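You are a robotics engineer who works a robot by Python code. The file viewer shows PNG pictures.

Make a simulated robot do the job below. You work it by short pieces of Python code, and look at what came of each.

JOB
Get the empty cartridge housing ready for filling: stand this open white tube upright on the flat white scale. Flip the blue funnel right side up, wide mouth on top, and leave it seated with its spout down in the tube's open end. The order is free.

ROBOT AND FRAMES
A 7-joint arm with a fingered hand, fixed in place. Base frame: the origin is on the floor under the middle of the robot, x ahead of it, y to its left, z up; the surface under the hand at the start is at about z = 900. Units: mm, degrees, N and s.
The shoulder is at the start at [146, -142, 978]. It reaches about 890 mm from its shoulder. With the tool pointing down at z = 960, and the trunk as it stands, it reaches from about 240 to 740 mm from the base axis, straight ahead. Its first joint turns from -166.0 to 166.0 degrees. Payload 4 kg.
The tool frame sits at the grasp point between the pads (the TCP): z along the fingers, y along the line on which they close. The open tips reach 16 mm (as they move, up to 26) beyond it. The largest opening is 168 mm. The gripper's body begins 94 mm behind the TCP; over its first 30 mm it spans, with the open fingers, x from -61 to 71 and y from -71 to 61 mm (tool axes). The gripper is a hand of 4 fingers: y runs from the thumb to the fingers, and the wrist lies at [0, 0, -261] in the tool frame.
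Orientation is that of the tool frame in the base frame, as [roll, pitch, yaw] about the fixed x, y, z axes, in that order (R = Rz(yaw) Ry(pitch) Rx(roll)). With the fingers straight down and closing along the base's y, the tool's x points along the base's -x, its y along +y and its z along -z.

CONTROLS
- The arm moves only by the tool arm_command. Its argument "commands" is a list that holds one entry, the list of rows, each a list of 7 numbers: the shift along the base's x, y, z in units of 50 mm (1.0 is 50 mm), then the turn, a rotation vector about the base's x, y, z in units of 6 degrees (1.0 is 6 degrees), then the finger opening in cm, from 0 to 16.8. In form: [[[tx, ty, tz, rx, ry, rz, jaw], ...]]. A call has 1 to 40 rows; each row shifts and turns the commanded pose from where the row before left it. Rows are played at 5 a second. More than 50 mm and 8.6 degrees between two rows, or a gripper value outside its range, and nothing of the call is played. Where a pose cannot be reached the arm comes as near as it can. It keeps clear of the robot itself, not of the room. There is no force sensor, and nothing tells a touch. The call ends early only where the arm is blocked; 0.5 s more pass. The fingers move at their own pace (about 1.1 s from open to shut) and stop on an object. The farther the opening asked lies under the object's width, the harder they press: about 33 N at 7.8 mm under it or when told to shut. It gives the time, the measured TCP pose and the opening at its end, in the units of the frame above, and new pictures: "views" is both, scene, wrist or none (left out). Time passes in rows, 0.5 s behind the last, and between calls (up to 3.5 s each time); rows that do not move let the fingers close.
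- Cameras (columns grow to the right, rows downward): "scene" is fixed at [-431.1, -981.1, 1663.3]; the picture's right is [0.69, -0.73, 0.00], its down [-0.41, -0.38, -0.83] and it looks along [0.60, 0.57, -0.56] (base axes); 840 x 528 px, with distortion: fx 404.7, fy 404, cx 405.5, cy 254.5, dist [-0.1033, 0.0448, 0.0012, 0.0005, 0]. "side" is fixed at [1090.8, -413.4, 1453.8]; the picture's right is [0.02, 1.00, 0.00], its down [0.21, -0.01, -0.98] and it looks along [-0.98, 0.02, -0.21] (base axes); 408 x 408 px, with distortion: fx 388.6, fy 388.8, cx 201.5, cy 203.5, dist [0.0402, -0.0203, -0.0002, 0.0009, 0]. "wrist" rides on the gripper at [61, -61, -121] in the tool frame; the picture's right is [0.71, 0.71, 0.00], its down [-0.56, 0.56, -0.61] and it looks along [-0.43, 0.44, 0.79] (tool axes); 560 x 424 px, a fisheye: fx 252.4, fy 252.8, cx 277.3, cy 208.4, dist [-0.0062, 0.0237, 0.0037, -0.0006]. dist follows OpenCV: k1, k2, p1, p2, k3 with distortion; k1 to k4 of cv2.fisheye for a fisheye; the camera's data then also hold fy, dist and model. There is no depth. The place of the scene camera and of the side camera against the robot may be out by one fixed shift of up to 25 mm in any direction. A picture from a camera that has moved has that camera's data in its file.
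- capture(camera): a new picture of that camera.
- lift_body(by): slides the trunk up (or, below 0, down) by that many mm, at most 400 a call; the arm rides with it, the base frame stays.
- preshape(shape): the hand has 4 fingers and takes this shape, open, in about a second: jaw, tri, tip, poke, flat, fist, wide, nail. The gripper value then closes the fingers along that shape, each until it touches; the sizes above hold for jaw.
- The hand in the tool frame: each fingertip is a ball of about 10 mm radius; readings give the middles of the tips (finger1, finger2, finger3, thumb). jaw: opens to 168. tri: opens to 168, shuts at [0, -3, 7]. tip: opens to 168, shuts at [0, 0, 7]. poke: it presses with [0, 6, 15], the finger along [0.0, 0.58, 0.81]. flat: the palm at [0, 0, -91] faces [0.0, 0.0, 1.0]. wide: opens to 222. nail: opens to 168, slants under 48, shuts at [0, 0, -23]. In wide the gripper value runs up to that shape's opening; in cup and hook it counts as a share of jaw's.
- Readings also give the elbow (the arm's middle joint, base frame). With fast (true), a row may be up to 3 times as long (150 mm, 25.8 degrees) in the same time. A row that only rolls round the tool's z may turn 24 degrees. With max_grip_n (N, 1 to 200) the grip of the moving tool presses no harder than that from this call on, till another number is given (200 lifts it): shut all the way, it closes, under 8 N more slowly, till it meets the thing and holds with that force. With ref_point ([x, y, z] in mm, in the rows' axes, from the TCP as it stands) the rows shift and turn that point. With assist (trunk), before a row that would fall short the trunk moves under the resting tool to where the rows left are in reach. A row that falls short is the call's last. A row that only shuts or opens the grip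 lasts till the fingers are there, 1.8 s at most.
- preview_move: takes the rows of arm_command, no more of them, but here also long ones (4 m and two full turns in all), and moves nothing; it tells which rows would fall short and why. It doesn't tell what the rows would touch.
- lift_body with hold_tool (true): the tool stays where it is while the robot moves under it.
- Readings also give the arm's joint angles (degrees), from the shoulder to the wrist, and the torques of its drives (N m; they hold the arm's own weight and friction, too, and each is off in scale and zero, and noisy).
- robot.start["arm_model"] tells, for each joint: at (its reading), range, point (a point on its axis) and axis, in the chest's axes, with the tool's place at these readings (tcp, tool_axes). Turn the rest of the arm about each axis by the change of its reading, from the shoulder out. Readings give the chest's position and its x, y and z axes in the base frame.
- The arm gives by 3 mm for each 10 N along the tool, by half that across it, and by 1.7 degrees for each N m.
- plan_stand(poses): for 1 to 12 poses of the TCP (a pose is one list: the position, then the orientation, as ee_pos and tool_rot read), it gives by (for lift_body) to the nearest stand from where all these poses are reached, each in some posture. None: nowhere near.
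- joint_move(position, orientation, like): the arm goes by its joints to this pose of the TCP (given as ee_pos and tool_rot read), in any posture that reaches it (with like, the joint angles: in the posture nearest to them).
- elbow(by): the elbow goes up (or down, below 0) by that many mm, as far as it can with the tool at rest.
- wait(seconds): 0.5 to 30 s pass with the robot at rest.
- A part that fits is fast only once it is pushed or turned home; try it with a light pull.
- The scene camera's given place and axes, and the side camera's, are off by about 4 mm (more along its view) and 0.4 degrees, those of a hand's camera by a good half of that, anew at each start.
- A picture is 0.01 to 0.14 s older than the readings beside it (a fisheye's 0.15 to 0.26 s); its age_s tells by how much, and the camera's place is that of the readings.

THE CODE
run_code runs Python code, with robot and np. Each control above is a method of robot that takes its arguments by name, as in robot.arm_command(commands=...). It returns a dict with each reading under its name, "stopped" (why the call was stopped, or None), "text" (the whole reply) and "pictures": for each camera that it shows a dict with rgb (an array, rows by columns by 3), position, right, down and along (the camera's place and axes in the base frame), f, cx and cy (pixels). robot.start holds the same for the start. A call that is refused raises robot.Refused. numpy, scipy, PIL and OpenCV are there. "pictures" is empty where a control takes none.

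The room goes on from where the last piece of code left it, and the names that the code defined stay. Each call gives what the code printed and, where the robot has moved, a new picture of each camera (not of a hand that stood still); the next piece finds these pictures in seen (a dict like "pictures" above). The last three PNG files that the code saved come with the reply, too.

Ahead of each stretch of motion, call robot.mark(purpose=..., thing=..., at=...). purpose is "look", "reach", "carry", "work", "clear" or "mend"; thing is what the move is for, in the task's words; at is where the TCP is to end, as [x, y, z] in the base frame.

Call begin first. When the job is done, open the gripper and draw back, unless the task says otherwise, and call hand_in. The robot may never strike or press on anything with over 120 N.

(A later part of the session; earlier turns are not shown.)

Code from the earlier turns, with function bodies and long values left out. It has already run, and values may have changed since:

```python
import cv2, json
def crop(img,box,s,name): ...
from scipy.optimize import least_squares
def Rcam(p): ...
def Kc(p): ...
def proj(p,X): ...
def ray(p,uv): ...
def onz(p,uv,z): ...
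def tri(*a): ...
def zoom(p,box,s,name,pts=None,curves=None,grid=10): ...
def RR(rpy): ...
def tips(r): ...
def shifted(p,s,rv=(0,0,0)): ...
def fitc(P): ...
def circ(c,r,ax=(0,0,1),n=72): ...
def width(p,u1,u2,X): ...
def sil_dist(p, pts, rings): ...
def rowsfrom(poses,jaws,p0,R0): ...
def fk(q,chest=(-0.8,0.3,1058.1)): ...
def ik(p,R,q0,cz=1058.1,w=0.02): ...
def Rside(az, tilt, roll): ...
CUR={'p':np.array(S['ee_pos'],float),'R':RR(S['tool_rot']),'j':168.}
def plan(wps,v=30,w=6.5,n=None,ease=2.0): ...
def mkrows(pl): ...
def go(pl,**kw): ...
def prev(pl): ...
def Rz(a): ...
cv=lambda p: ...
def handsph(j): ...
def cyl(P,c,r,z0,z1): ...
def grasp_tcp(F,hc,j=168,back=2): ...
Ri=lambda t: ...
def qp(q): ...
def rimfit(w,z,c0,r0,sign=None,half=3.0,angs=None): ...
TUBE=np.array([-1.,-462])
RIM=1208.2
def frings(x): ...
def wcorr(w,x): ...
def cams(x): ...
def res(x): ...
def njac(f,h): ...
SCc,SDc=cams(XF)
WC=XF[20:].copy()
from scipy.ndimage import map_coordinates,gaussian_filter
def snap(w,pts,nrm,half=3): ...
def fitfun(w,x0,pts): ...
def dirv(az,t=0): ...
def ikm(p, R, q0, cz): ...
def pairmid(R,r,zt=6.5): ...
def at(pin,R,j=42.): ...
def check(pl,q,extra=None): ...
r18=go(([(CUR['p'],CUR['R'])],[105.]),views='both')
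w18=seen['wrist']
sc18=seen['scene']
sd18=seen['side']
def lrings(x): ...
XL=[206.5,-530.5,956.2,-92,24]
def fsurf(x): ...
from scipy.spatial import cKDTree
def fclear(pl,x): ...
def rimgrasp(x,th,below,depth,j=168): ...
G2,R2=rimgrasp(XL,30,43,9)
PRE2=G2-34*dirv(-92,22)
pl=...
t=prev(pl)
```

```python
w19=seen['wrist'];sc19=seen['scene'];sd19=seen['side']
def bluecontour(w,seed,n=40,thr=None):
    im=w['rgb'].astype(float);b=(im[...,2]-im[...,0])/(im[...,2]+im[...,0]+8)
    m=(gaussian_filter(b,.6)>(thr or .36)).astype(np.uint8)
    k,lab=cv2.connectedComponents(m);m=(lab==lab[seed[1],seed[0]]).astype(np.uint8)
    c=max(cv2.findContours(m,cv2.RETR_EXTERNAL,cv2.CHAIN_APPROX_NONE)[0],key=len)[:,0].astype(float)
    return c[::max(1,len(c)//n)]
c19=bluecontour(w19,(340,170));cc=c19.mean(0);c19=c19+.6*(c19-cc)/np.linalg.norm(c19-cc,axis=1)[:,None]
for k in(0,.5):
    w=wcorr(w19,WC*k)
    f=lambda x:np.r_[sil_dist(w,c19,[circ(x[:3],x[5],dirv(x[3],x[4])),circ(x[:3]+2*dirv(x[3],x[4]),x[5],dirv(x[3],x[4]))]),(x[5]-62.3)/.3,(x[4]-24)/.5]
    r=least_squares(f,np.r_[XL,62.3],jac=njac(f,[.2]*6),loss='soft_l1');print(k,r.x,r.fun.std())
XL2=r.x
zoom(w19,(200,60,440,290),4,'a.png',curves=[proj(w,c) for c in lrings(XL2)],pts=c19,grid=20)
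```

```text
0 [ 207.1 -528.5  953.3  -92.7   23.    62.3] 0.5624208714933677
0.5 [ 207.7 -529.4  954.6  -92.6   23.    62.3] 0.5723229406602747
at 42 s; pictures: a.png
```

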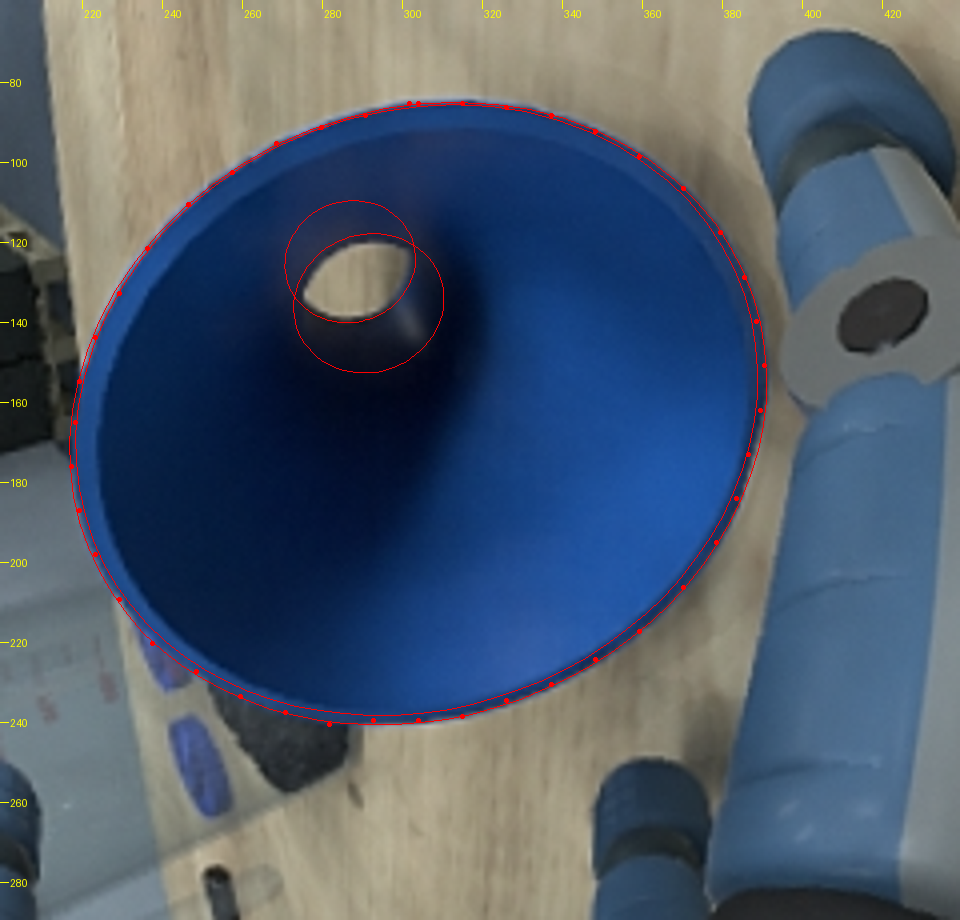

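```python
XL=[207.4,-529.8,954.8,-92.3,23.6]
G2,R2=rimgrasp(XL,32,43,13);print(G2)
G2c=G2+np.array([0.8,-0.5,0])
pl=plan([(G2c-14*dirv(-92.3,16),R2,168),(G2c,R2,168)],n=6)
print(fclear(pl,XL));t=prev(pl)
if 'every row is in reach' in t:
    r20=go(pl,views='both');print(tips(r20))
```

```text
[ 206.5 -553.3  969.5]
[16, 11, 6, 1, -1, -3]
6 rows: every row is in reach
fingertips at the last pose, as now bent (base frame): [[141.0, -521.0, 910.0], [274.0, -526.0, 910.0], [271.0, -596.0, 1022.0], [139.0, -590.0, 1022.0]]
time: 43.4
ee_pos: [205.1, -551.0, 972.9]
tool_rot: [-131.3, 36.8, 149.9]
gripper_width: 167.8
shape: jaw
fingertips: [[93.2, -0.3, 7.1], [-0.5, 93.2, 6.6], [-93.6, -0.3, 6.7], [-0.3, -92.8, 7.5]]
joint angles: [18.8, 71.1, 16.8, 134.8, 2.4, -29.6, -132.6]
joint torques: [1.29, 0.05, -9.23, -4.5, 0.1, -0.51, -0.05]
elbow: [218.8, -164.8, 1345.9]
joints allow a turn about the tool's z of: [300.0, -40.0]
trunk travel left (down, up): [-589.0, 1.0]
chest position: [-0.4, 1.2, 1104.3]
chest axes: [[1.0, 0.0001, 0.0], [-0.0001, 1.0, -0.0004], [0.0, 0.0004, 1.0]]
err pos [-2.2  2.8  3.4] rot [-0.1  0.1  0. ]
[[ 140.1 -519.7  913.5]
 [ 272.4 -524.6  913.6]
 [ 269.5 -594.4 1025.6]
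 [ 138.2 -589.5 1024.9]]
at 43 s; pictures: scene, wrist, side
```

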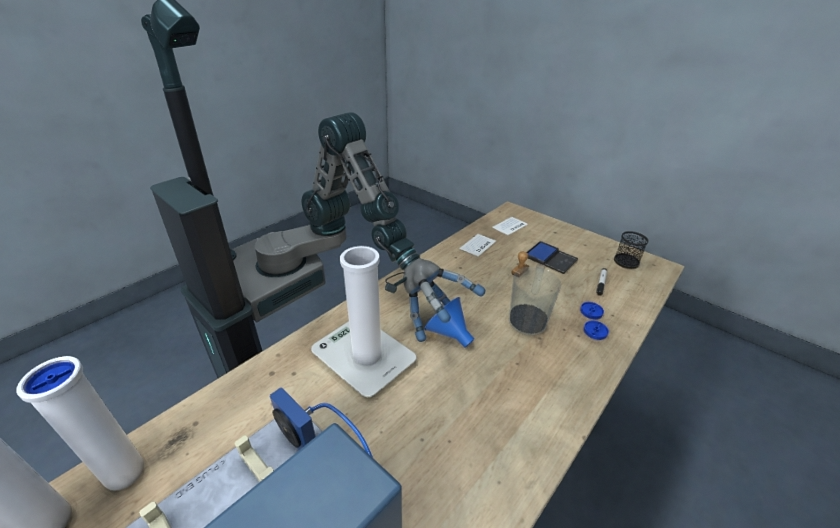

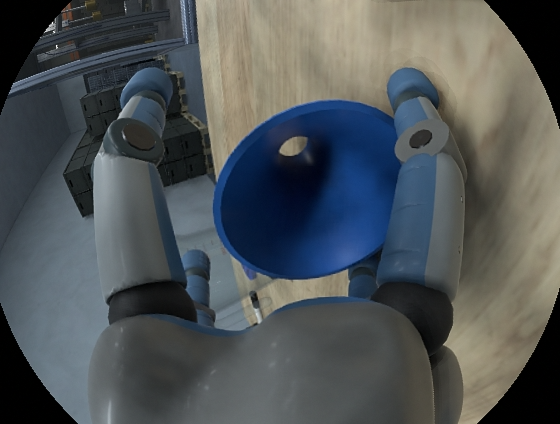

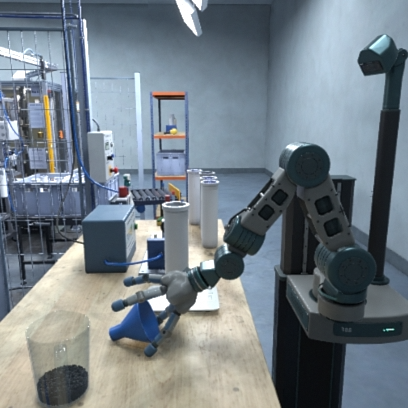

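```python
w20=seen['wrist'];T20=tips(r20)
c=bluecontour(w20,(320,190),n=70);c=c[c[:,0]<372];cc=np.array([310,188]);c=c+.6*(c-cc)/np.linalg.norm(c-cc,axis=1)[:,None]
w=wcorr(w20,WC*.5)
f=lambda x:np.r_[sil_dist(w,c,[circ(x[:3],62.3,dirv(x[3],x[4])),circ(x[:3]+2*dirv(x[3],x[4]),62.3,dirv(x[3],x[4]))]),(x[4]-23.5)/.5,(x[3]+92.6)/2]
r=least_squares(f,XL,jac=njac(f,[.2]*5),loss='soft_l1');print(r.x,r.fun.std());XL3=r.x
u=dirv(XL3[3],XL3[4]);dn=dirv(XL3[3],XL3[4]+90);la=np.cross(u,dn)
for t_ in T20: d=t_-XL3[:3];print('depth',round(d@u,1),'below',round(d@dn,1),'lat',round(d@la,1))
zoom(w20,(190,50,480,320),3,'a.png',curves=[proj(w,c_) for c_ in lrings(XL3)],pts=c,grid=20)
zoom(seen['scene'],(395,270,495,360),9,'b.png',curves=[proj(SCc,c_) for c_ in lrings(XL3)],pts=proj(SCc,T20))
zoom(seen['side'],(100,260,200,365),9,'c.png',pts=proj(SDc,T20))
```

```text
[ 207.2 -528.   955.   -93.4   23.6] 0.6997311819351425
depth 12.6 below 39.8 lat -67.5
depth 9.9 below 40.8 lat 64.8
depth 29.1 below -89.7 lat 66.1
depth 32.0 below -90.3 lat -65.3
at 43 s; pictures: a.png, b.png, c.png
```

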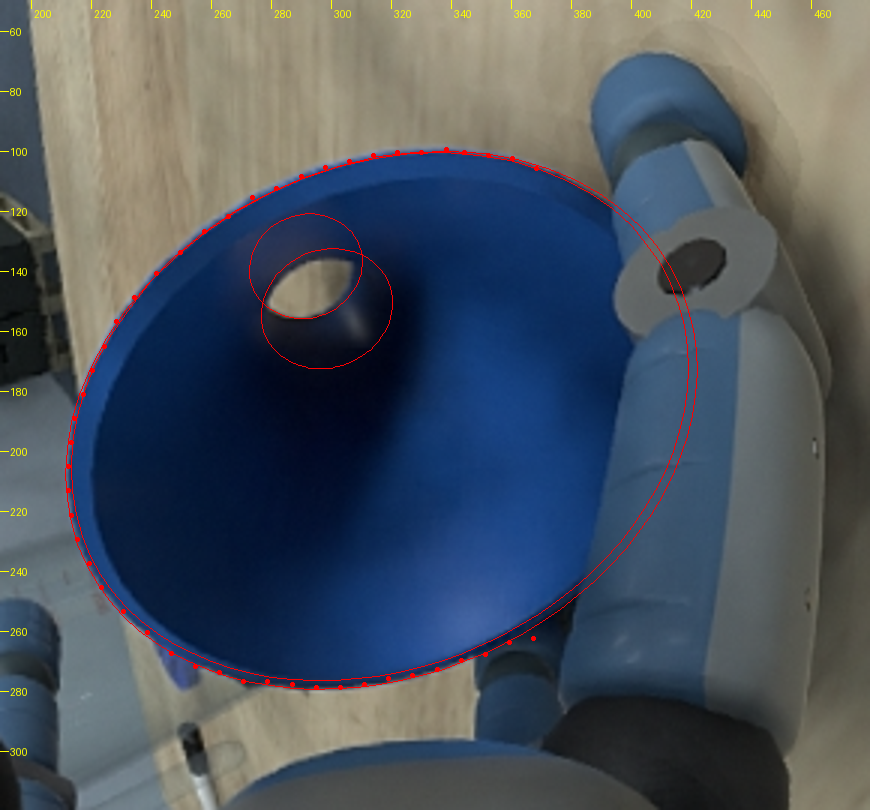

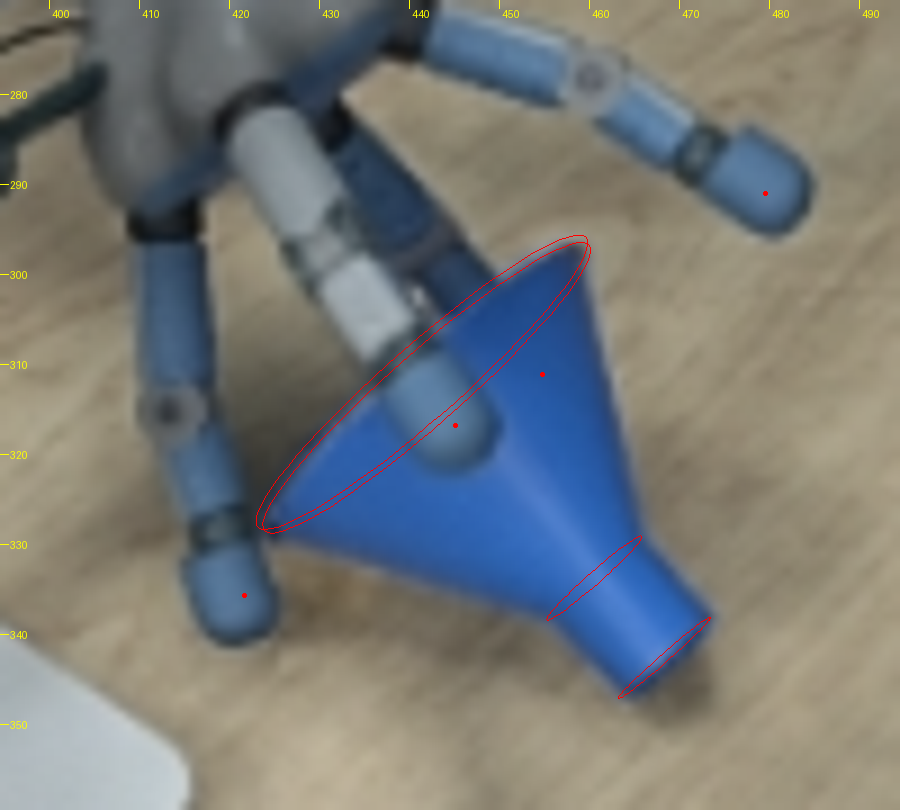

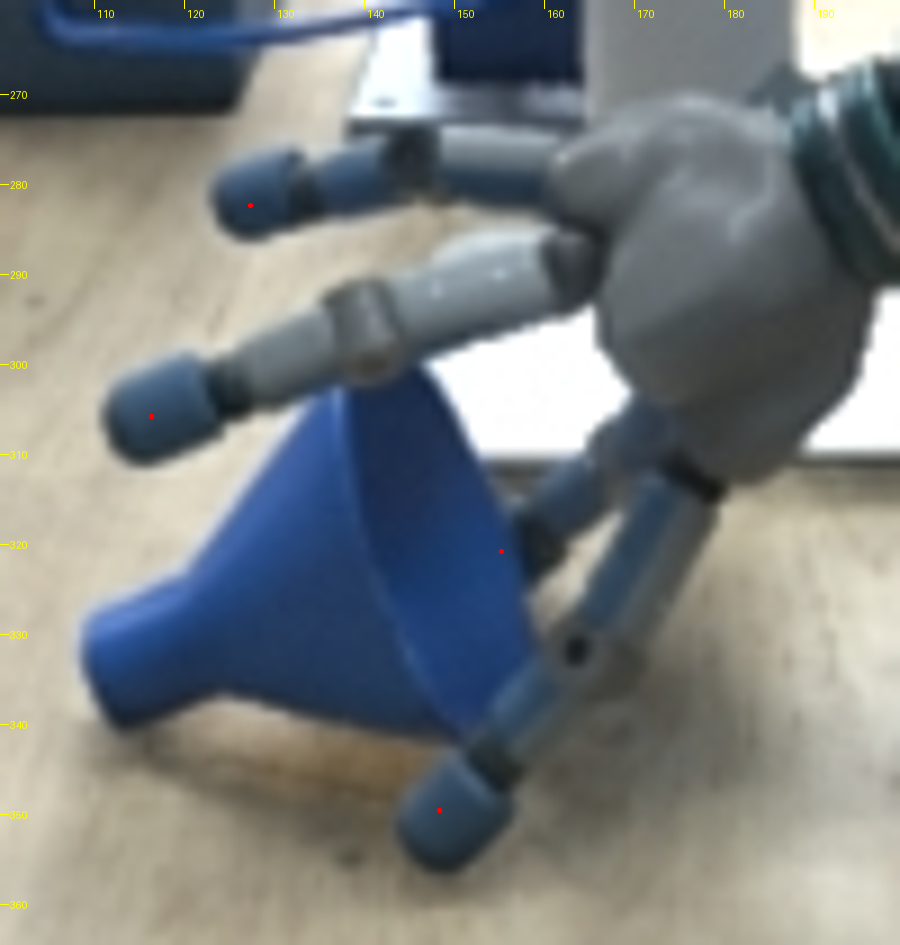

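```python
p=CUR['p'].copy()
r21=go(([(p,R2),(p,R2),(p-[0,0,1.5],R2),(p-[0,0,3],R2),(p-[0,0,3],R2)],[155.,143.,131.,119.,108.]),views='both',max_grip_n=10);print(tips(r21))
```

```text
time: 45.9
ee_pos: [207.4, -551.9, 968.4]
tool_rot: [-131.3, 36.9, 150.0]
gripper_width: 118.7
shape: jaw
fingertips: [[65.2, 0.2, 7.4], [0.1, 63.6, 8.8], [-65.8, 0.0, 8.9], [0.2, -68.1, 7.0]]
joint angles: [18.7, 71.0, 17.9, 134.9, 2.6, -31.0, -132.4]
joint torques: [0.27, -0.01, -12.29, -5.57, 0.03, -1.18, -0.03]
elbow: [217.4, -171.3, 1342.3]
joints allow a turn about the tool's z of: [300.0, -40.0]
trunk travel left (down, up): [-589.0, 1.0]
chest position: [-0.4, 0.7, 1104.3]
chest axes: [[1.0, 0.0, 0.0], [0.0, 1.0, 0.0001], [0.0, -0.0001, 1.0]]
err pos [0.1 1.9 1.9] rot [-0.1  0.   0.1]
[[ 162.1 -532.   925.2]
 [ 252.9 -537.3  925.5]
 [ 252.7 -585.8 1003.2]
 [ 158.  -581.3 1005.5]]
at 46 s; pictures: scene, wrist, side
```

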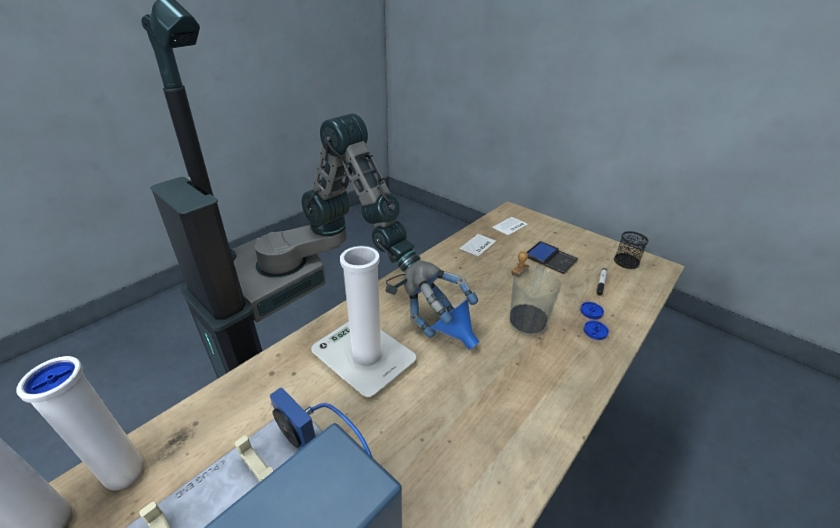

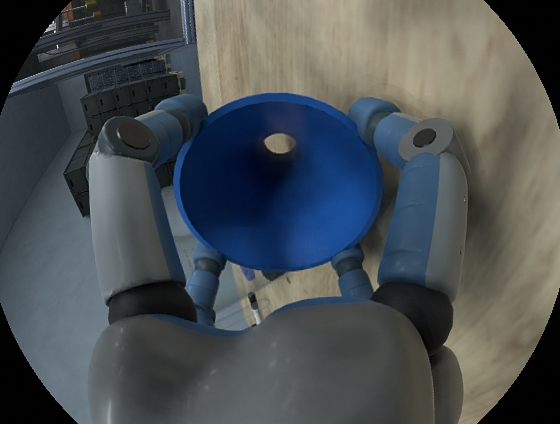

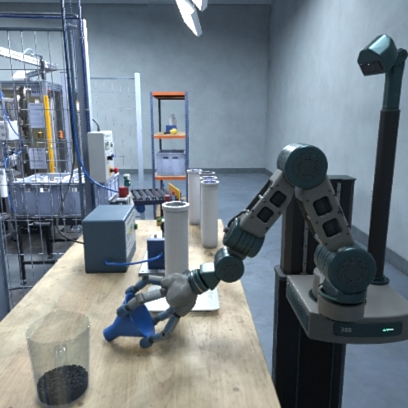

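```python
w21=seen['wrist'];T21=tips(r21)
def toolcam(w,r):
    R=RR(r['tool_rot']);p=np.array(r['ee_pos']);q=dict(w);q['position']=R.T@(w['position']-p)
    for k in('right','down','along'):q[k]=R.T@np.array(w[k])
    return q
def uvec(a,b): v=np.array([np.tan(np.radians(a)),np.tan(np.radians(b)),1.]);return v/np.linalg.norm(v)
def trings(x):
    M=np.array(x[:3]);u=uvec(x[3],x[4])
    return [circ(M,62.3,u),circ(M+2*u,62.3,u),circ(M+73.3*u,17.8,u),circ(M+102.6*u,17.1,u)]
def fitheld(w,r,x0=(0,0,0,0,0),name=None):
    t=toolcam(wcorr(w,WC*.5),r)
    c=bluecontour(w,(280,200),n=90,thr=.40);cc=c.mean(0);c=c+.7*(c-cc)/np.linalg.norm(c-cc,axis=1)[:,None]
    f=lambda x:sil_dist(t,c,trings(x)[:2])
    s=least_squares(f,x0,jac=njac(f,[.2]*5),loss='cauchy',f_scale=.6)
    if name: zoom(w,(130,60,430,310),4,name,curves=[proj(t,k) for k in trings(s.x)],pts=c,grid=20)
    return s.x
H21=fitheld(w21,r21,name='a.png');print(H21)
zoom(seen['scene'],(395,265,495,360),9,'b.png',pts=proj(SCc,T21))
zoom(seen['side'],(95,260,200,365),9,'c.png',pts=proj(SDc,T21))
```

```text
[-0.8 -1.  -4.8  0.7  1.1]
at 46 s; pictures: a.png, b.png, c.png
```

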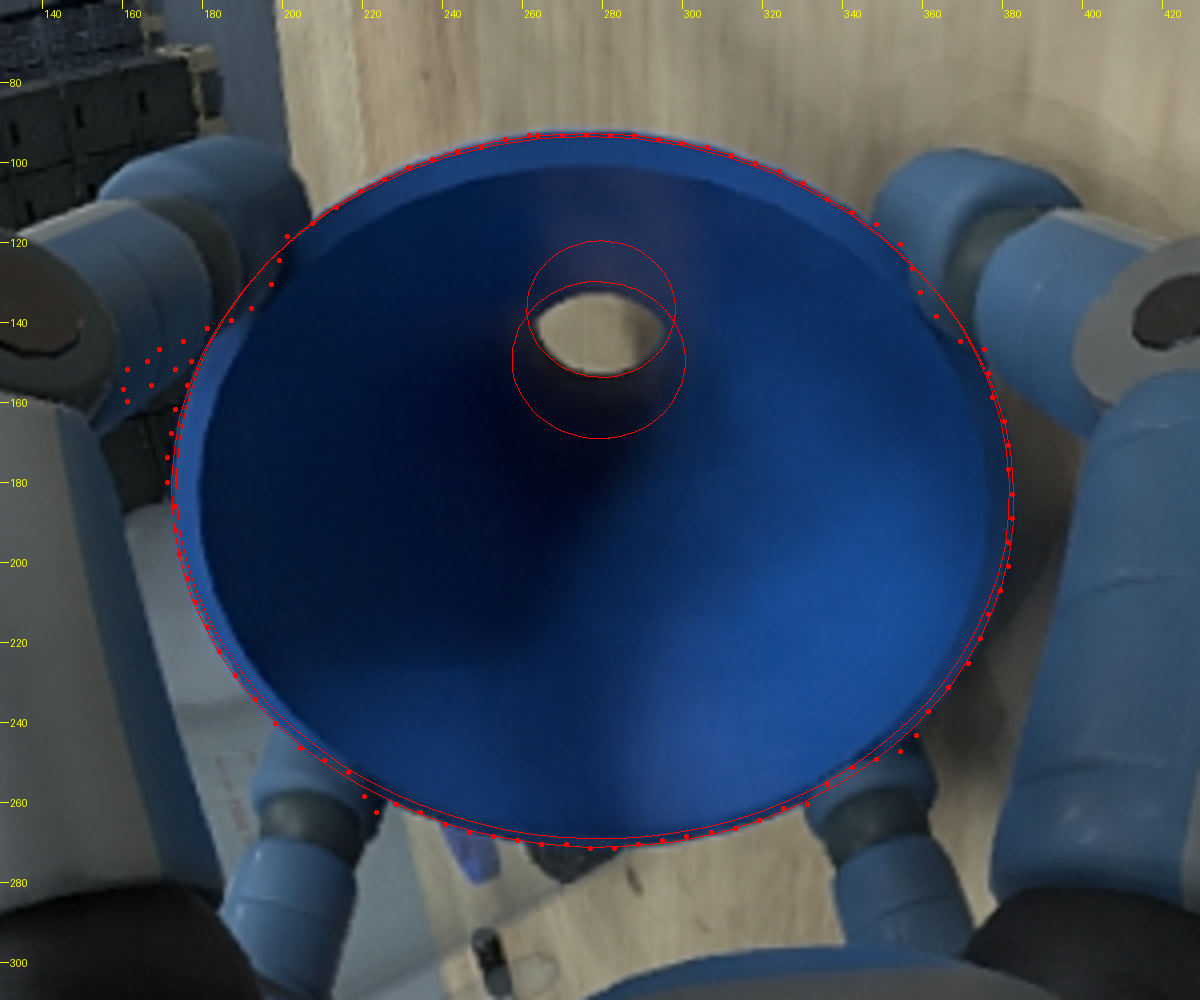

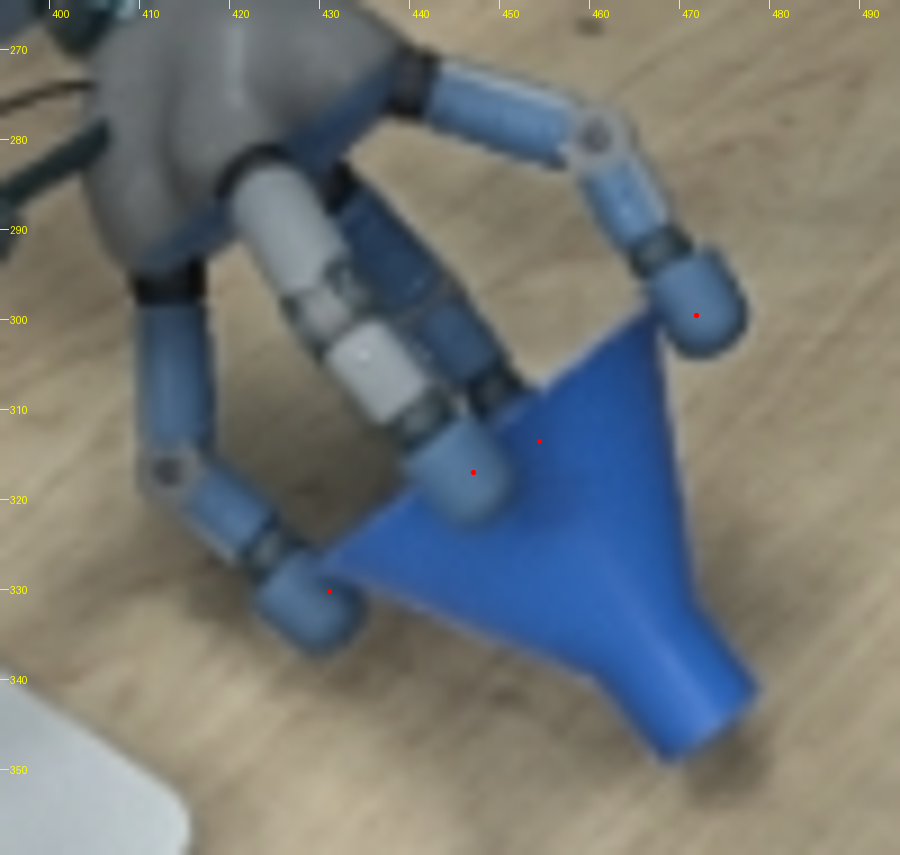

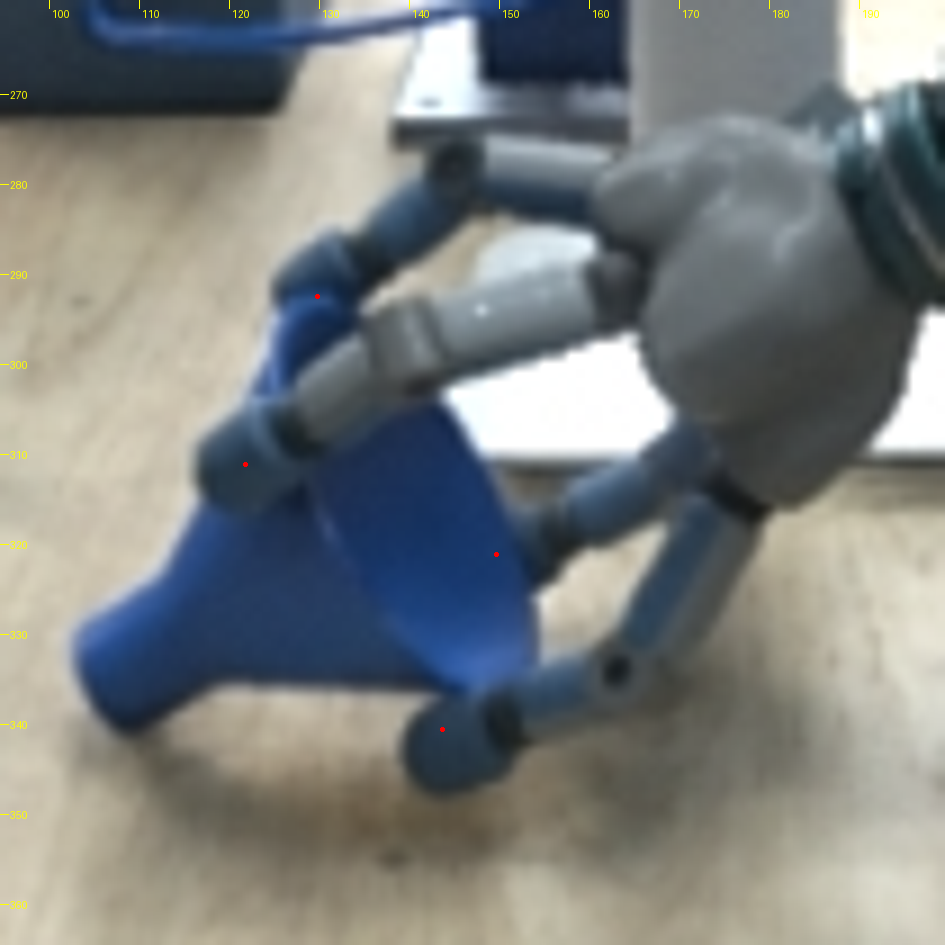

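```python
FH=np.vstack([circ(H21[:3]+z*uvec(*H21[3:]),max(62.3-.6*z,17.5),uvec(*H21[3:]),36) for z in(0,20,40,60,73,102.6)])
SP=H21[:3]+102.6*uvec(*H21[3:]);print(SP,CUR['p']+CUR['R']@SP)
def ats(s,R,j=108.): return (np.array(s,float)-R@SP,R,j)
pl=plan([ats((202,-628,975),Rside(-92.3,35,90)),ats((190,-598,1100),Rside(-93,45,90)),ats((140,-540,1208),Rside(-96,57,90)),ats((55,-488,1240),Rside(-101,65,90)),ats((-1,-467,1228),Rside(-104,69,90))],v=26,w=6,ease=3)
check(pl,r21['joint angles'],FH);t=prev(pl)
```

```text
[ 0.5  1.1 97.8] [ 204.4 -636.1  913.7]
0 [ 207. -554.  971.] [  19.   71.   17.  134.    3.  -29. -132.] 0.0 tube (66, 151) jug (94, 271) table 18 held: tube 128 table 3 jug 107
1 [ 207. -553.  984.] [  19.   71.   14.  134.    3.  -25. -132.] 0.0 tube (66, 151) jug (94, 273) table 31 held: tube 127 table 15 jug 108
2 [ 206. -551. 1005.] [  19.   71.   10.  133.    2.  -19. -133.] 0.0 tube (65, 150) jug (95, 279) table 52 held: tube 126 table 35 jug 109
3 [ 205. -549. 1029.] [  19.   71.    5.  132.    2.  -12. -133.] 0.0 tube (64, 148) jug (98, 289) table 77 held: tube 124 table 58 jug 111
4 [ 204. -546. 1054.] [  19.   71.    1.  129.    2.   -3. -134.] 0.0 tube (63, 146) jug (105, 300) table 103 held: tube 122 table 81 jug 114
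5 [ 202. -544. 1079.] [  20.   71.   -2.  126.    2.    5. -134.] 0.0 tube (61, 147) jug (116, 314) table 129 held: tube 119 table 104 jug 117
6 [ 200. -540. 1104.] [  20.   71.   -5.  122.    2.   14. -134.] 0.0 tube (60, 152) jug (132, 330) table 154 held: tube 116 table 127 jug 121
7 [ 198. -537. 1129.] [  21.   70.   -7.  117.    1.   22. -134.] 0.0 tube (58, 160) jug (149, 348) table 180 held: tube 112 table 150 jug 126
8 [ 195. -533. 1153.] [  22.   69.   -9.  113.    1.   30. -135.] 0.0 tube (61, 172) jug (165, 367) table 205 held: tube 108 table 173 jug 135
9 [ 192. -528. 1177.] [  23.   69.   -9.  107.    1.   38. -135.] 0.0 tube (71, 187) jug (182, 387) table 229 held: tube 103 table 194 jug 148
10 [ 187. -522. 1202.] [  25.   67.  -10.  102.    1.   46. -135.] 0.0 tube (87, 205) jug (202, 410) table 255 held: tube 96 table 217 jug 165
11 [ 179. -515. 1227.] [  27.   66.  -10.   95.    1.   55. -135.] 0.0 tube (82, 224) jug (226, 436) table 281 held: tube 88 table 240 jug 187
12 [ 170. -507. 1250.] [  29.   65.   -9.   89.    0.   63. -135.] 0.0 tube (79, 243) jug (251, 462) table 306 held: tube 84 table 262 jug 210
13 [ 159. -498. 1272.] [  33.   64.   -9.   83.   -2.   71. -134.] 0.0 tube (75, 261) jug (276, 486) table 329 held: tube 86 table 282 jug 234
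14 [ 147. -489. 1288.] [  39.   58.  -10.   78.   -4.   78. -132.] 0.0 tube (74, 276) jug (299, 482) table 347 held: tube 87 table 297 jug 256
15 [ 132. -480. 1302.] [  46.   52.  -11.   75.   -2.   84. -133.] 0.0 tube (74, 277) jug (322, 473) table 361 held: tube 82 table 309 jug 279
16 [ 112. -469. 1315.] [  52.   47.  -11.   71.    1.   91. -136.] 0.0 tube (78, 261) jug (346, 468) table 375 held: tube 66 table 321 jug 306
17 [  89. -459. 1324.] [  57.   44.  -10.   67.    4.   96. -139.] 0.0 tube (83, 248) jug (371, 464) table 386 held: tube 44 table 329 jug 332
18 [  66. -450. 1329.] [  61.   42.  -10.   64.    6.  101. -143.] 0.0 tube (87, 238) jug (390, 463) table 392 held: tube 30 table 333 jug 356
19 [  43. -442. 1328.] [  65.   41.   -9.   63.    7.  103. -146.] 0.0 tube (88, 229) jug (405, 462) table 392 held: tube 23 table 331 jug 377
20 [  23. -437. 1325.] [  68.   41.   -9.   63.    9.  104. -149.] 0.0 tube (88, 223) jug (417, 463) table 390 held: tube 19 table 327 jug 393
21 [  11. -435. 1321.] [  70.   41.   -9.   63.   10.  105. -151.] 0.0 tube (87, 219) jug (423, 463) table 387 held: tube 15 table 324 jug 402
22 [   7. -434. 1320.] [  70.   41.   -9.   64.   10.  105. -151.] 0.0 tube (87, 218) jug (425, 463) table 386 held: tube 14 table 322 jug 405
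23 rows: every row is in reach
fingertips at the last pose, as now bent (base frame): [[-29.0, -383.0, 1296.0], [60.0, -405.0, 1296.0], [40.0, -489.0, 1329.0], [-52.0, -467.0, 1331.0]]
at 46 s; pictures: scene, wrist, side
```

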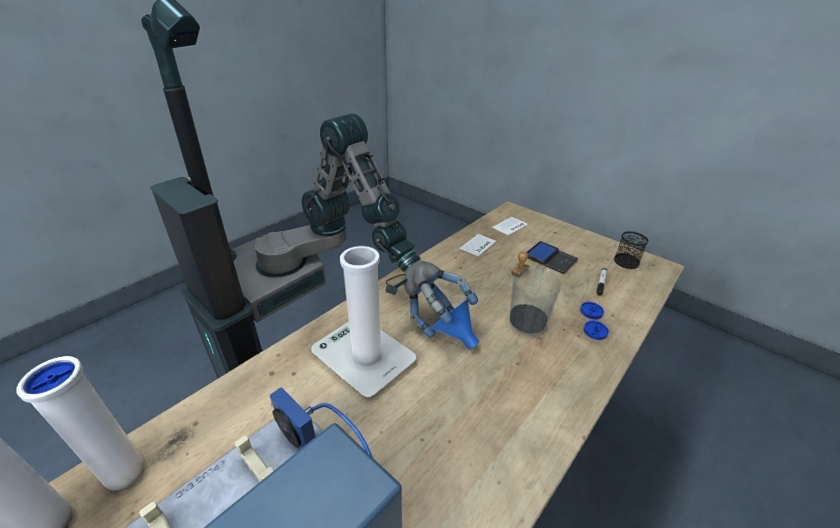

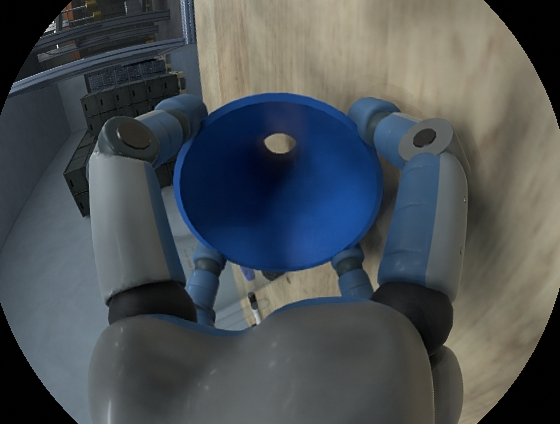

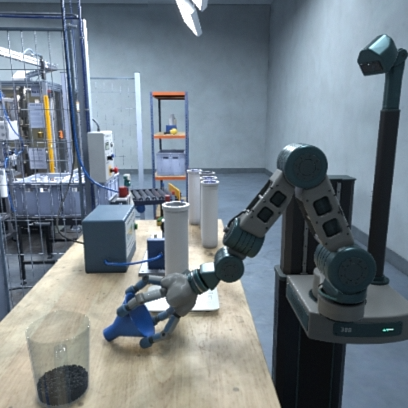

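```python
wp=[ats((202,-628,975),Rside(-92.3,35,90)),ats((190,-598,1100),Rside(-93,45,92)),ats((140,-540,1208),Rside(-96,57,96)),ats((55,-488,1241),Rside(-101,65,101)),ats((-1,-467,1229),Rside(-104,69,105))]
pl=plan(wp,v=26,w=6,ease=3)
save=dict(CUR);CUR['p'],CUR['R']=pl[0][-1]
pli=plan([ats((-1,-466,1200),Rside(-104,75,105)),ats((-1,-465,1176),Rside(-104,81,105)),ats((-1,-463.5,1156),Rside(-104,86,105))],n=9)
CUR.update(save)
both=(pl[0]+pli[0],pl[1]+pli[1])
check((both[0][14:],both[1][14:]),[39,58,-10,78,-4,78,-125],FH);t=prev(both)
```

```text
0 [ 147. -489. 1289.] [  39.   59.  -10.   78.   -5.   78. -126.] 0.0 tube (77, 277) jug (297, 482) table 344 held: tube 86 table 297 jug 257
1 [ 132. -480. 1302.] [  45.   52.  -11.   75.   -2.   84. -126.] 0.0 tube (77, 278) jug (319, 474) table 359 held: tube 82 table 309 jug 280
2 [ 112. -469. 1315.] [  51.   47.  -11.   71.    2.   91. -128.] 0.0 tube (80, 263) jug (343, 468) table 373 held: tube 66 table 321 jug 306
3 [  89. -459. 1325.] [  56.   45.  -10.   66.    4.   96. -131.] 0.0 tube (85, 251) jug (367, 465) table 384 held: tube 45 table 330 jug 333
4 [  65. -449. 1330.] [  60.   44.   -9.   63.    6.  101. -133.] 0.0 tube (88, 241) jug (387, 463) table 390 held: tube 30 table 334 jug 357
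5 [  43. -442. 1329.] [  63.   44.   -8.   62.    8.  103. -135.] 0.0 tube (88, 233) jug (402, 462) table 390 held: tube 24 table 332 jug 377
6 [  23. -437. 1326.] [  66.   44.   -8.   62.   10.  105. -137.] 0.0 tube (87, 227) jug (413, 462) table 387 held: tube 20 table 328 jug 393
7 [  11. -435. 1322.] [  68.   44.   -8.   62.   11.  105. -138.] 0.0 tube (86, 224) jug (420, 463) table 384 held: tube 16 table 325 jug 403
8 [   7. -434. 1321.] [  68.   44.   -8.   62.   11.  105. -138.] 0.0 tube (86, 223) jug (421, 463) table 383 held: tube 15 table 323 jug 405
9 [   6. -435. 1318.] [  68.   44.   -7.   62.   11.  105. -138.] 0.0 tube (83, 223) jug (420, 463) table 381 held: tube 12 table 320 jug 404
10 [   6. -437. 1309.] [  68.   44.   -6.   63.   10.  106. -137.] 0.0 tube (77, 223) jug (415, 463) table 374 held: tube 3 table 311 jug 400
11 [   5. -441. 1299.] [  68.   45.   -4.   62.    8.  106. -136.] 0.0 tube (68, 223) jug (409, 463) table 366 held: tube -8 table 300 jug 396
12 [   4. -444. 1290.] [  68.   45.   -2.   62.    7.  107. -134.] 0.0 tube (61, 223) jug (403, 463) table 358 held: tube -18 table 291 jug 392
13 [   3. -448. 1281.] [  68.   44.   -0.   61.    5.  108. -133.] 0.0 tube (54, 223) jug (398, 463) table 352 held: tube -25 table 282 jug 388
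14 [   2. -451. 1272.] [  68.   44.    2.   60.    4.  109. -131.] 0.0 tube (47, 222) jug (393, 463) table 345 held: tube -25 table 273 jug 385
15 [   1. -455. 1263.] [  68.   43.    4.   60.    3.  110. -130.] 0.0 tube (40, 215) jug (388, 463) table 338 held: tube -24 table 264 jug 382
16 [  -0. -457. 1256.] [  69.   43.    6.   59.    2.  111. -129.] 0.0 tube (34, 209) jug (385, 463) table 333 held: tube -23 table 257 jug 381
17 [  -0. -458. 1254.] [  69.   43.    6.   59.    2.  111. -129.] 0.0 tube (33, 206) jug (383, 463) table 331 held: tube -23 table 255 jug 380
32 rows: every row is in reach
fingertips at the last pose, as now bent (base frame): [[-19.0, -394.0, 1242.0], [60.0, -439.0, 1244.0], [17.0, -520.0, 1250.0], [-67.0, -475.0, 1250.0]]
at 46 s; pictures: scene, wrist, side
```

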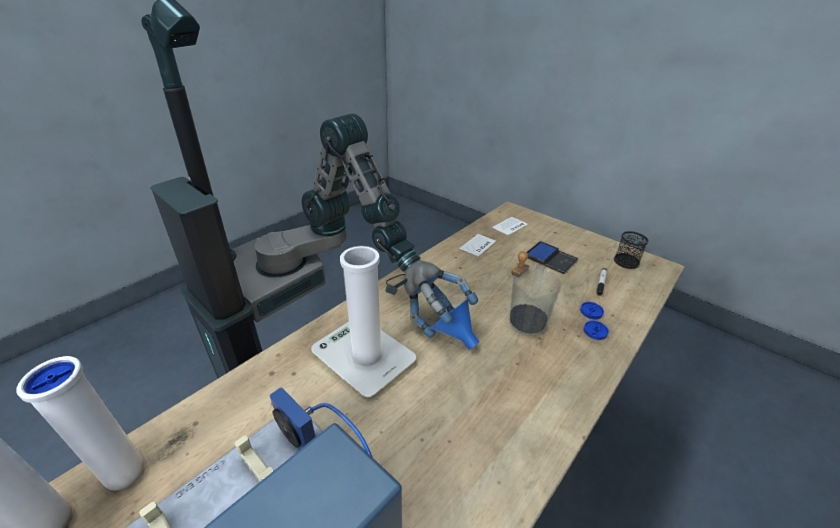

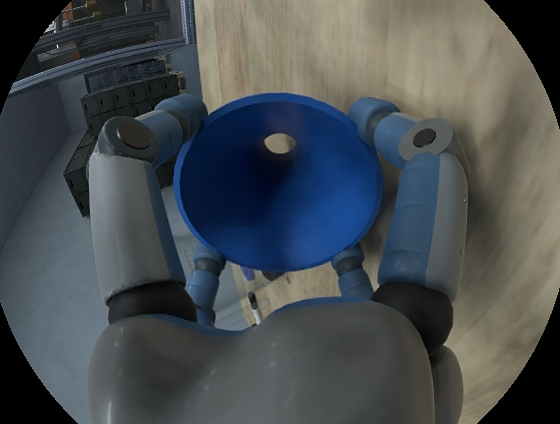

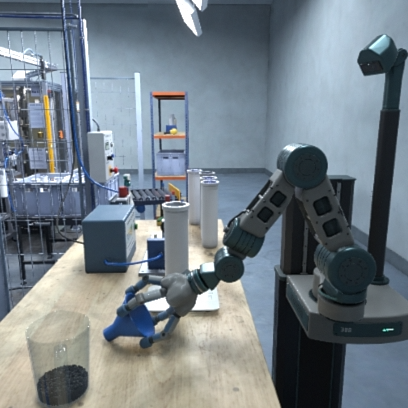

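```python
robot.mark(purpose='carry',thing='blue funnel',at=[0,-458,1254])
r22=go(pl,views='both')
```

```text
time: 51.0
ee_pos: [5.8, -432.4, 1319.5]
tool_rot: [-169.1, 18.3, 107.8]
gripper_width: 118.2
shape: jaw
fingertips: [[65.2, 0.2, 7.4], [-0.4, 62.5, 7.5], [-65.8, 0.0, 8.9], [0.2, -68.1, 7.0]]
joint angles: [76.7, 32.0, -12.1, 66.7, 7.4, 104.4, -131.6]
joint torques: [-0.04, 0.62, -5.03, -5.78, -0.18, -0.53, 0.02]
elbow: [104.0, -142.6, 1366.3]
joints allow a turn about the tool's z of: [320.0, -100.0]
trunk travel left (down, up): [-589.0, 1.0]
chest position: [1.1, 0.0, 1104.0]
chest axes: [[1.0, 0.0, 0.0], [0.0, 1.0, 0.0002], [0.0, -0.0002, 1.0]]
err pos [-0.8  1.3 -1.1] rot [-0.2 -0.   0.1]
at 51 s; pictures: scene, wrist, side
```

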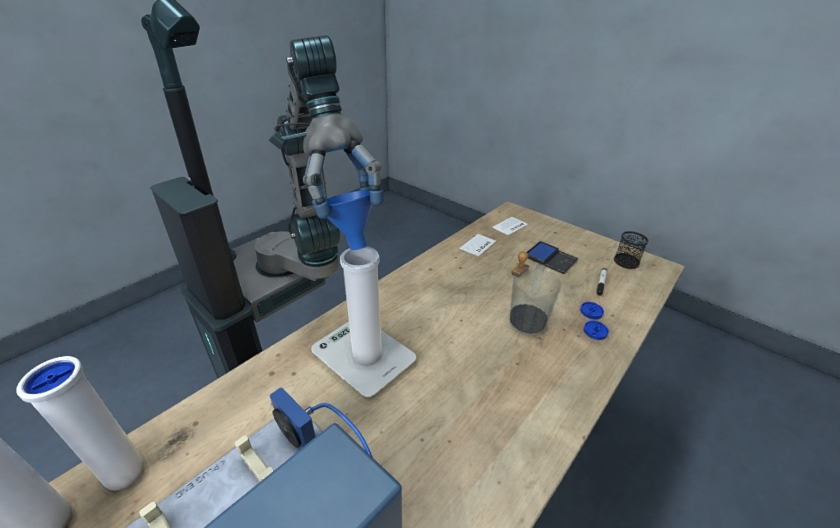

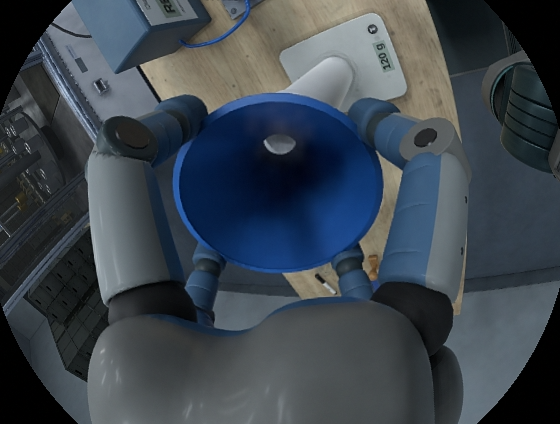

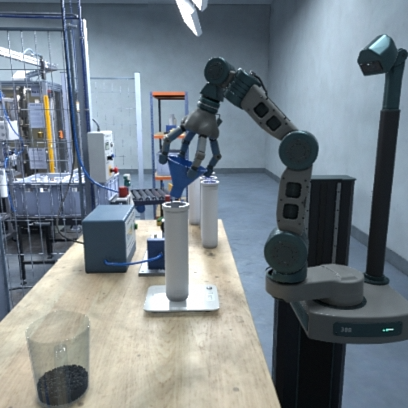

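```python
w22=seen['wrist']
H22=fitheld(w22,r22,H21);print(H22)
def world(r,C): return C@RR(r['tool_rot']).T+np.array(r['ee_pos'])
def over(r,H,pref=''):
    cur=[world(r,c) for c in trings(H)]+[circ((*TUBE,RIM),31.1),circ((*TUBE,RIM),39)]
    zoom(seen['scene'],(305,175,400,280),9,'a.png',curves=[proj(SCc,c) for c in cur[1:]])
    zoom(seen['side'],(145,140,225,220),11,'b.png',curves=[proj(SDc,c) for c in cur[1:]])
    w=wcorr(seen['wrist'],WC*.5)
    zoom(seen['wrist'],(200,10,430,200),4,'c.png',curves=[proj(w,c) for c in cur[1:]]+[proj(w,circ((*TUBE,918),34))],grid=20)
over(r22,H22)
print('spout tip',world(r22,H22[:3]+102.6*uvec(*H22[3:])))
```

```text
[-2.5 -2.5 -5.8  0.1  1.3]
spout tip [  -2.1 -468.6 1230.1]
at 51 s; pictures: a.png, b.png, c.png
```

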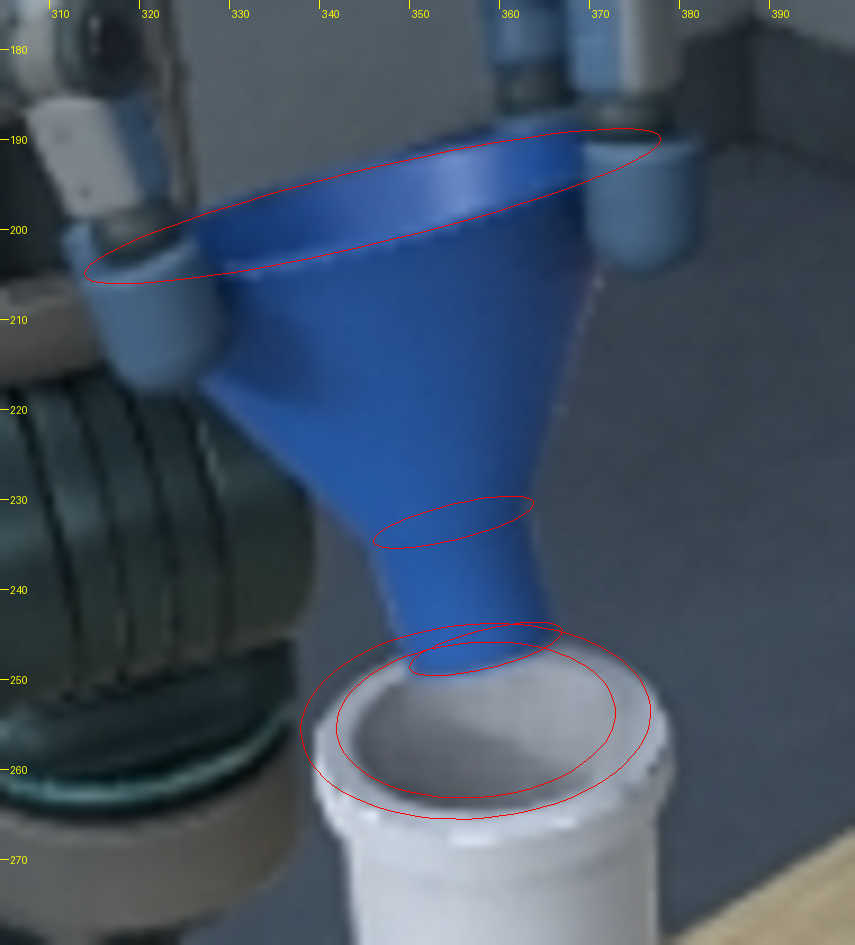

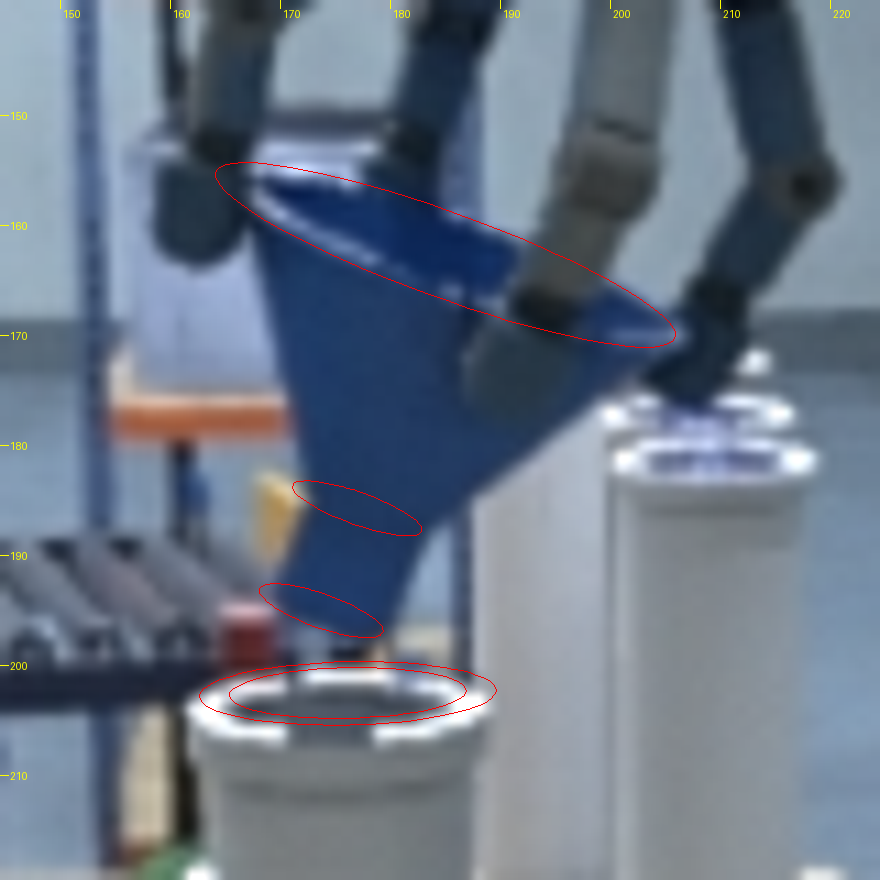

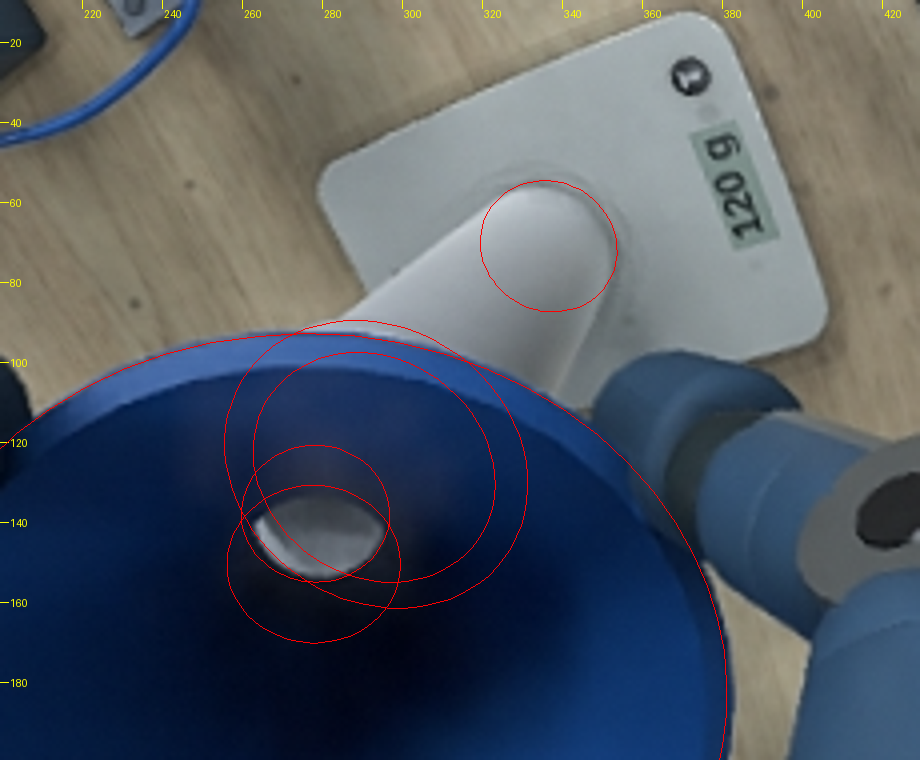

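```python
TUBE=np.array([1.2,-463.]);U21=uvec(*H21[3:]);SEAT=H21[:3]+51.5*U21
Rf=Rside(-104,86.5,105)
off=np.array([1.0,-1.0,0])
pf=np.r_[TUBE,RIM+0.5]+off-Rf@SEAT;print(pf,'tip',pf+Rf@SP,'axis',Rf@U21)
pli=plan([ats((1,-467,1200),Rside(-104,75.5,105)),ats((1.7,-467,1177),Rside(-104,82,105)),(pf,Rf,108.)],n=11,ease=4)
t=prev(pli)
if 'every row is in reach' in t:
    r23=go(pli,views='both')
```

```text
[   2.8 -461.1 1255.3] tip [   2.2 -466.1 1157.6] axis [ 0. -0. -1.]
11 rows: every row is in reach
fingertips at the last pose, as now bent (base frame): [[-16.0, -398.0, 1244.0], [62.0, -443.0, 1246.0], [20.0, -523.0, 1251.0], [-64.0, -479.0, 1251.0]]
time: 53.7
ee_pos: [3.0, -459.1, 1254.2]
tool_rot: [-177.8, 3.1, 106.0]
gripper_width: 118.2
shape: jaw
fingertips: [[65.2, 0.2, 7.4], [-0.4, 62.5, 7.5], [-65.8, 0.0, 8.9], [0.2, -68.1, 7.0]]
joint angles: [76.1, 31.9, 3.1, 62.3, 0.0, 110.7, -124.0]
joint torques: [0.62, -0.37, -8.79, -6.21, 0.0, 0.1, -0.06]
elbow: [80.7, -209.6, 1365.3]
joints allow a turn about the tool's z of: [300.0, -60.0]
trunk travel left (down, up): [-589.0, 1.0]
chest position: [1.2, 0.2, 1104.0]
chest axes: [[1.0, 0.0, -0.0001], [0.0, 1.0, 0.0001], [0.0001, -0.0001, 1.0]]
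err pos [ 0.2  2.  -1.1] rot [-0.2  0.4 -0.1]
at 54 s; pictures: scene, wrist, side
```

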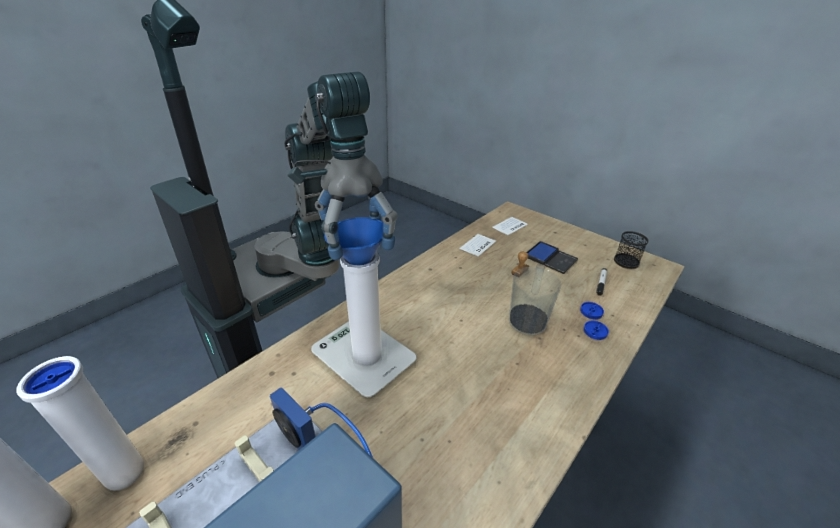

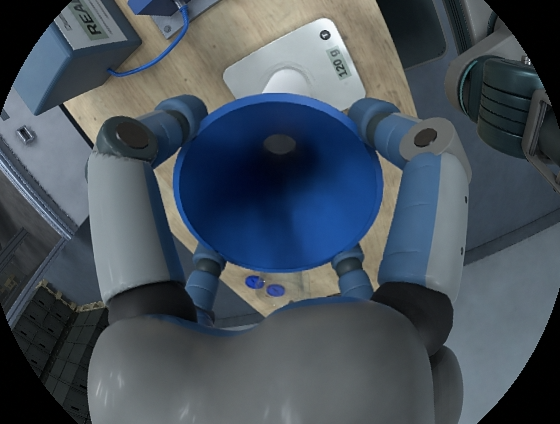

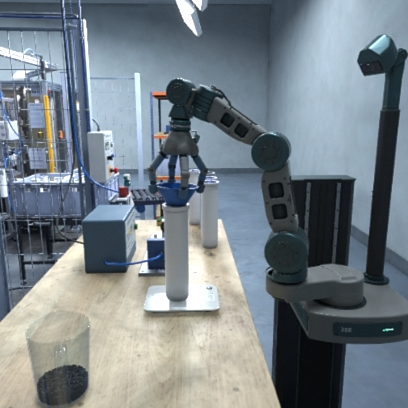

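```python
zoom(seen['scene'],(320,210,400,285),11,'a.png')
zoom(seen['side'],(145,170,215,225),13,'b.png')
zoom(seen['wrist'],(215,10,375,170),5,'c.png')
```

```text
at 54 s; pictures: a.png, b.png, c.png
```

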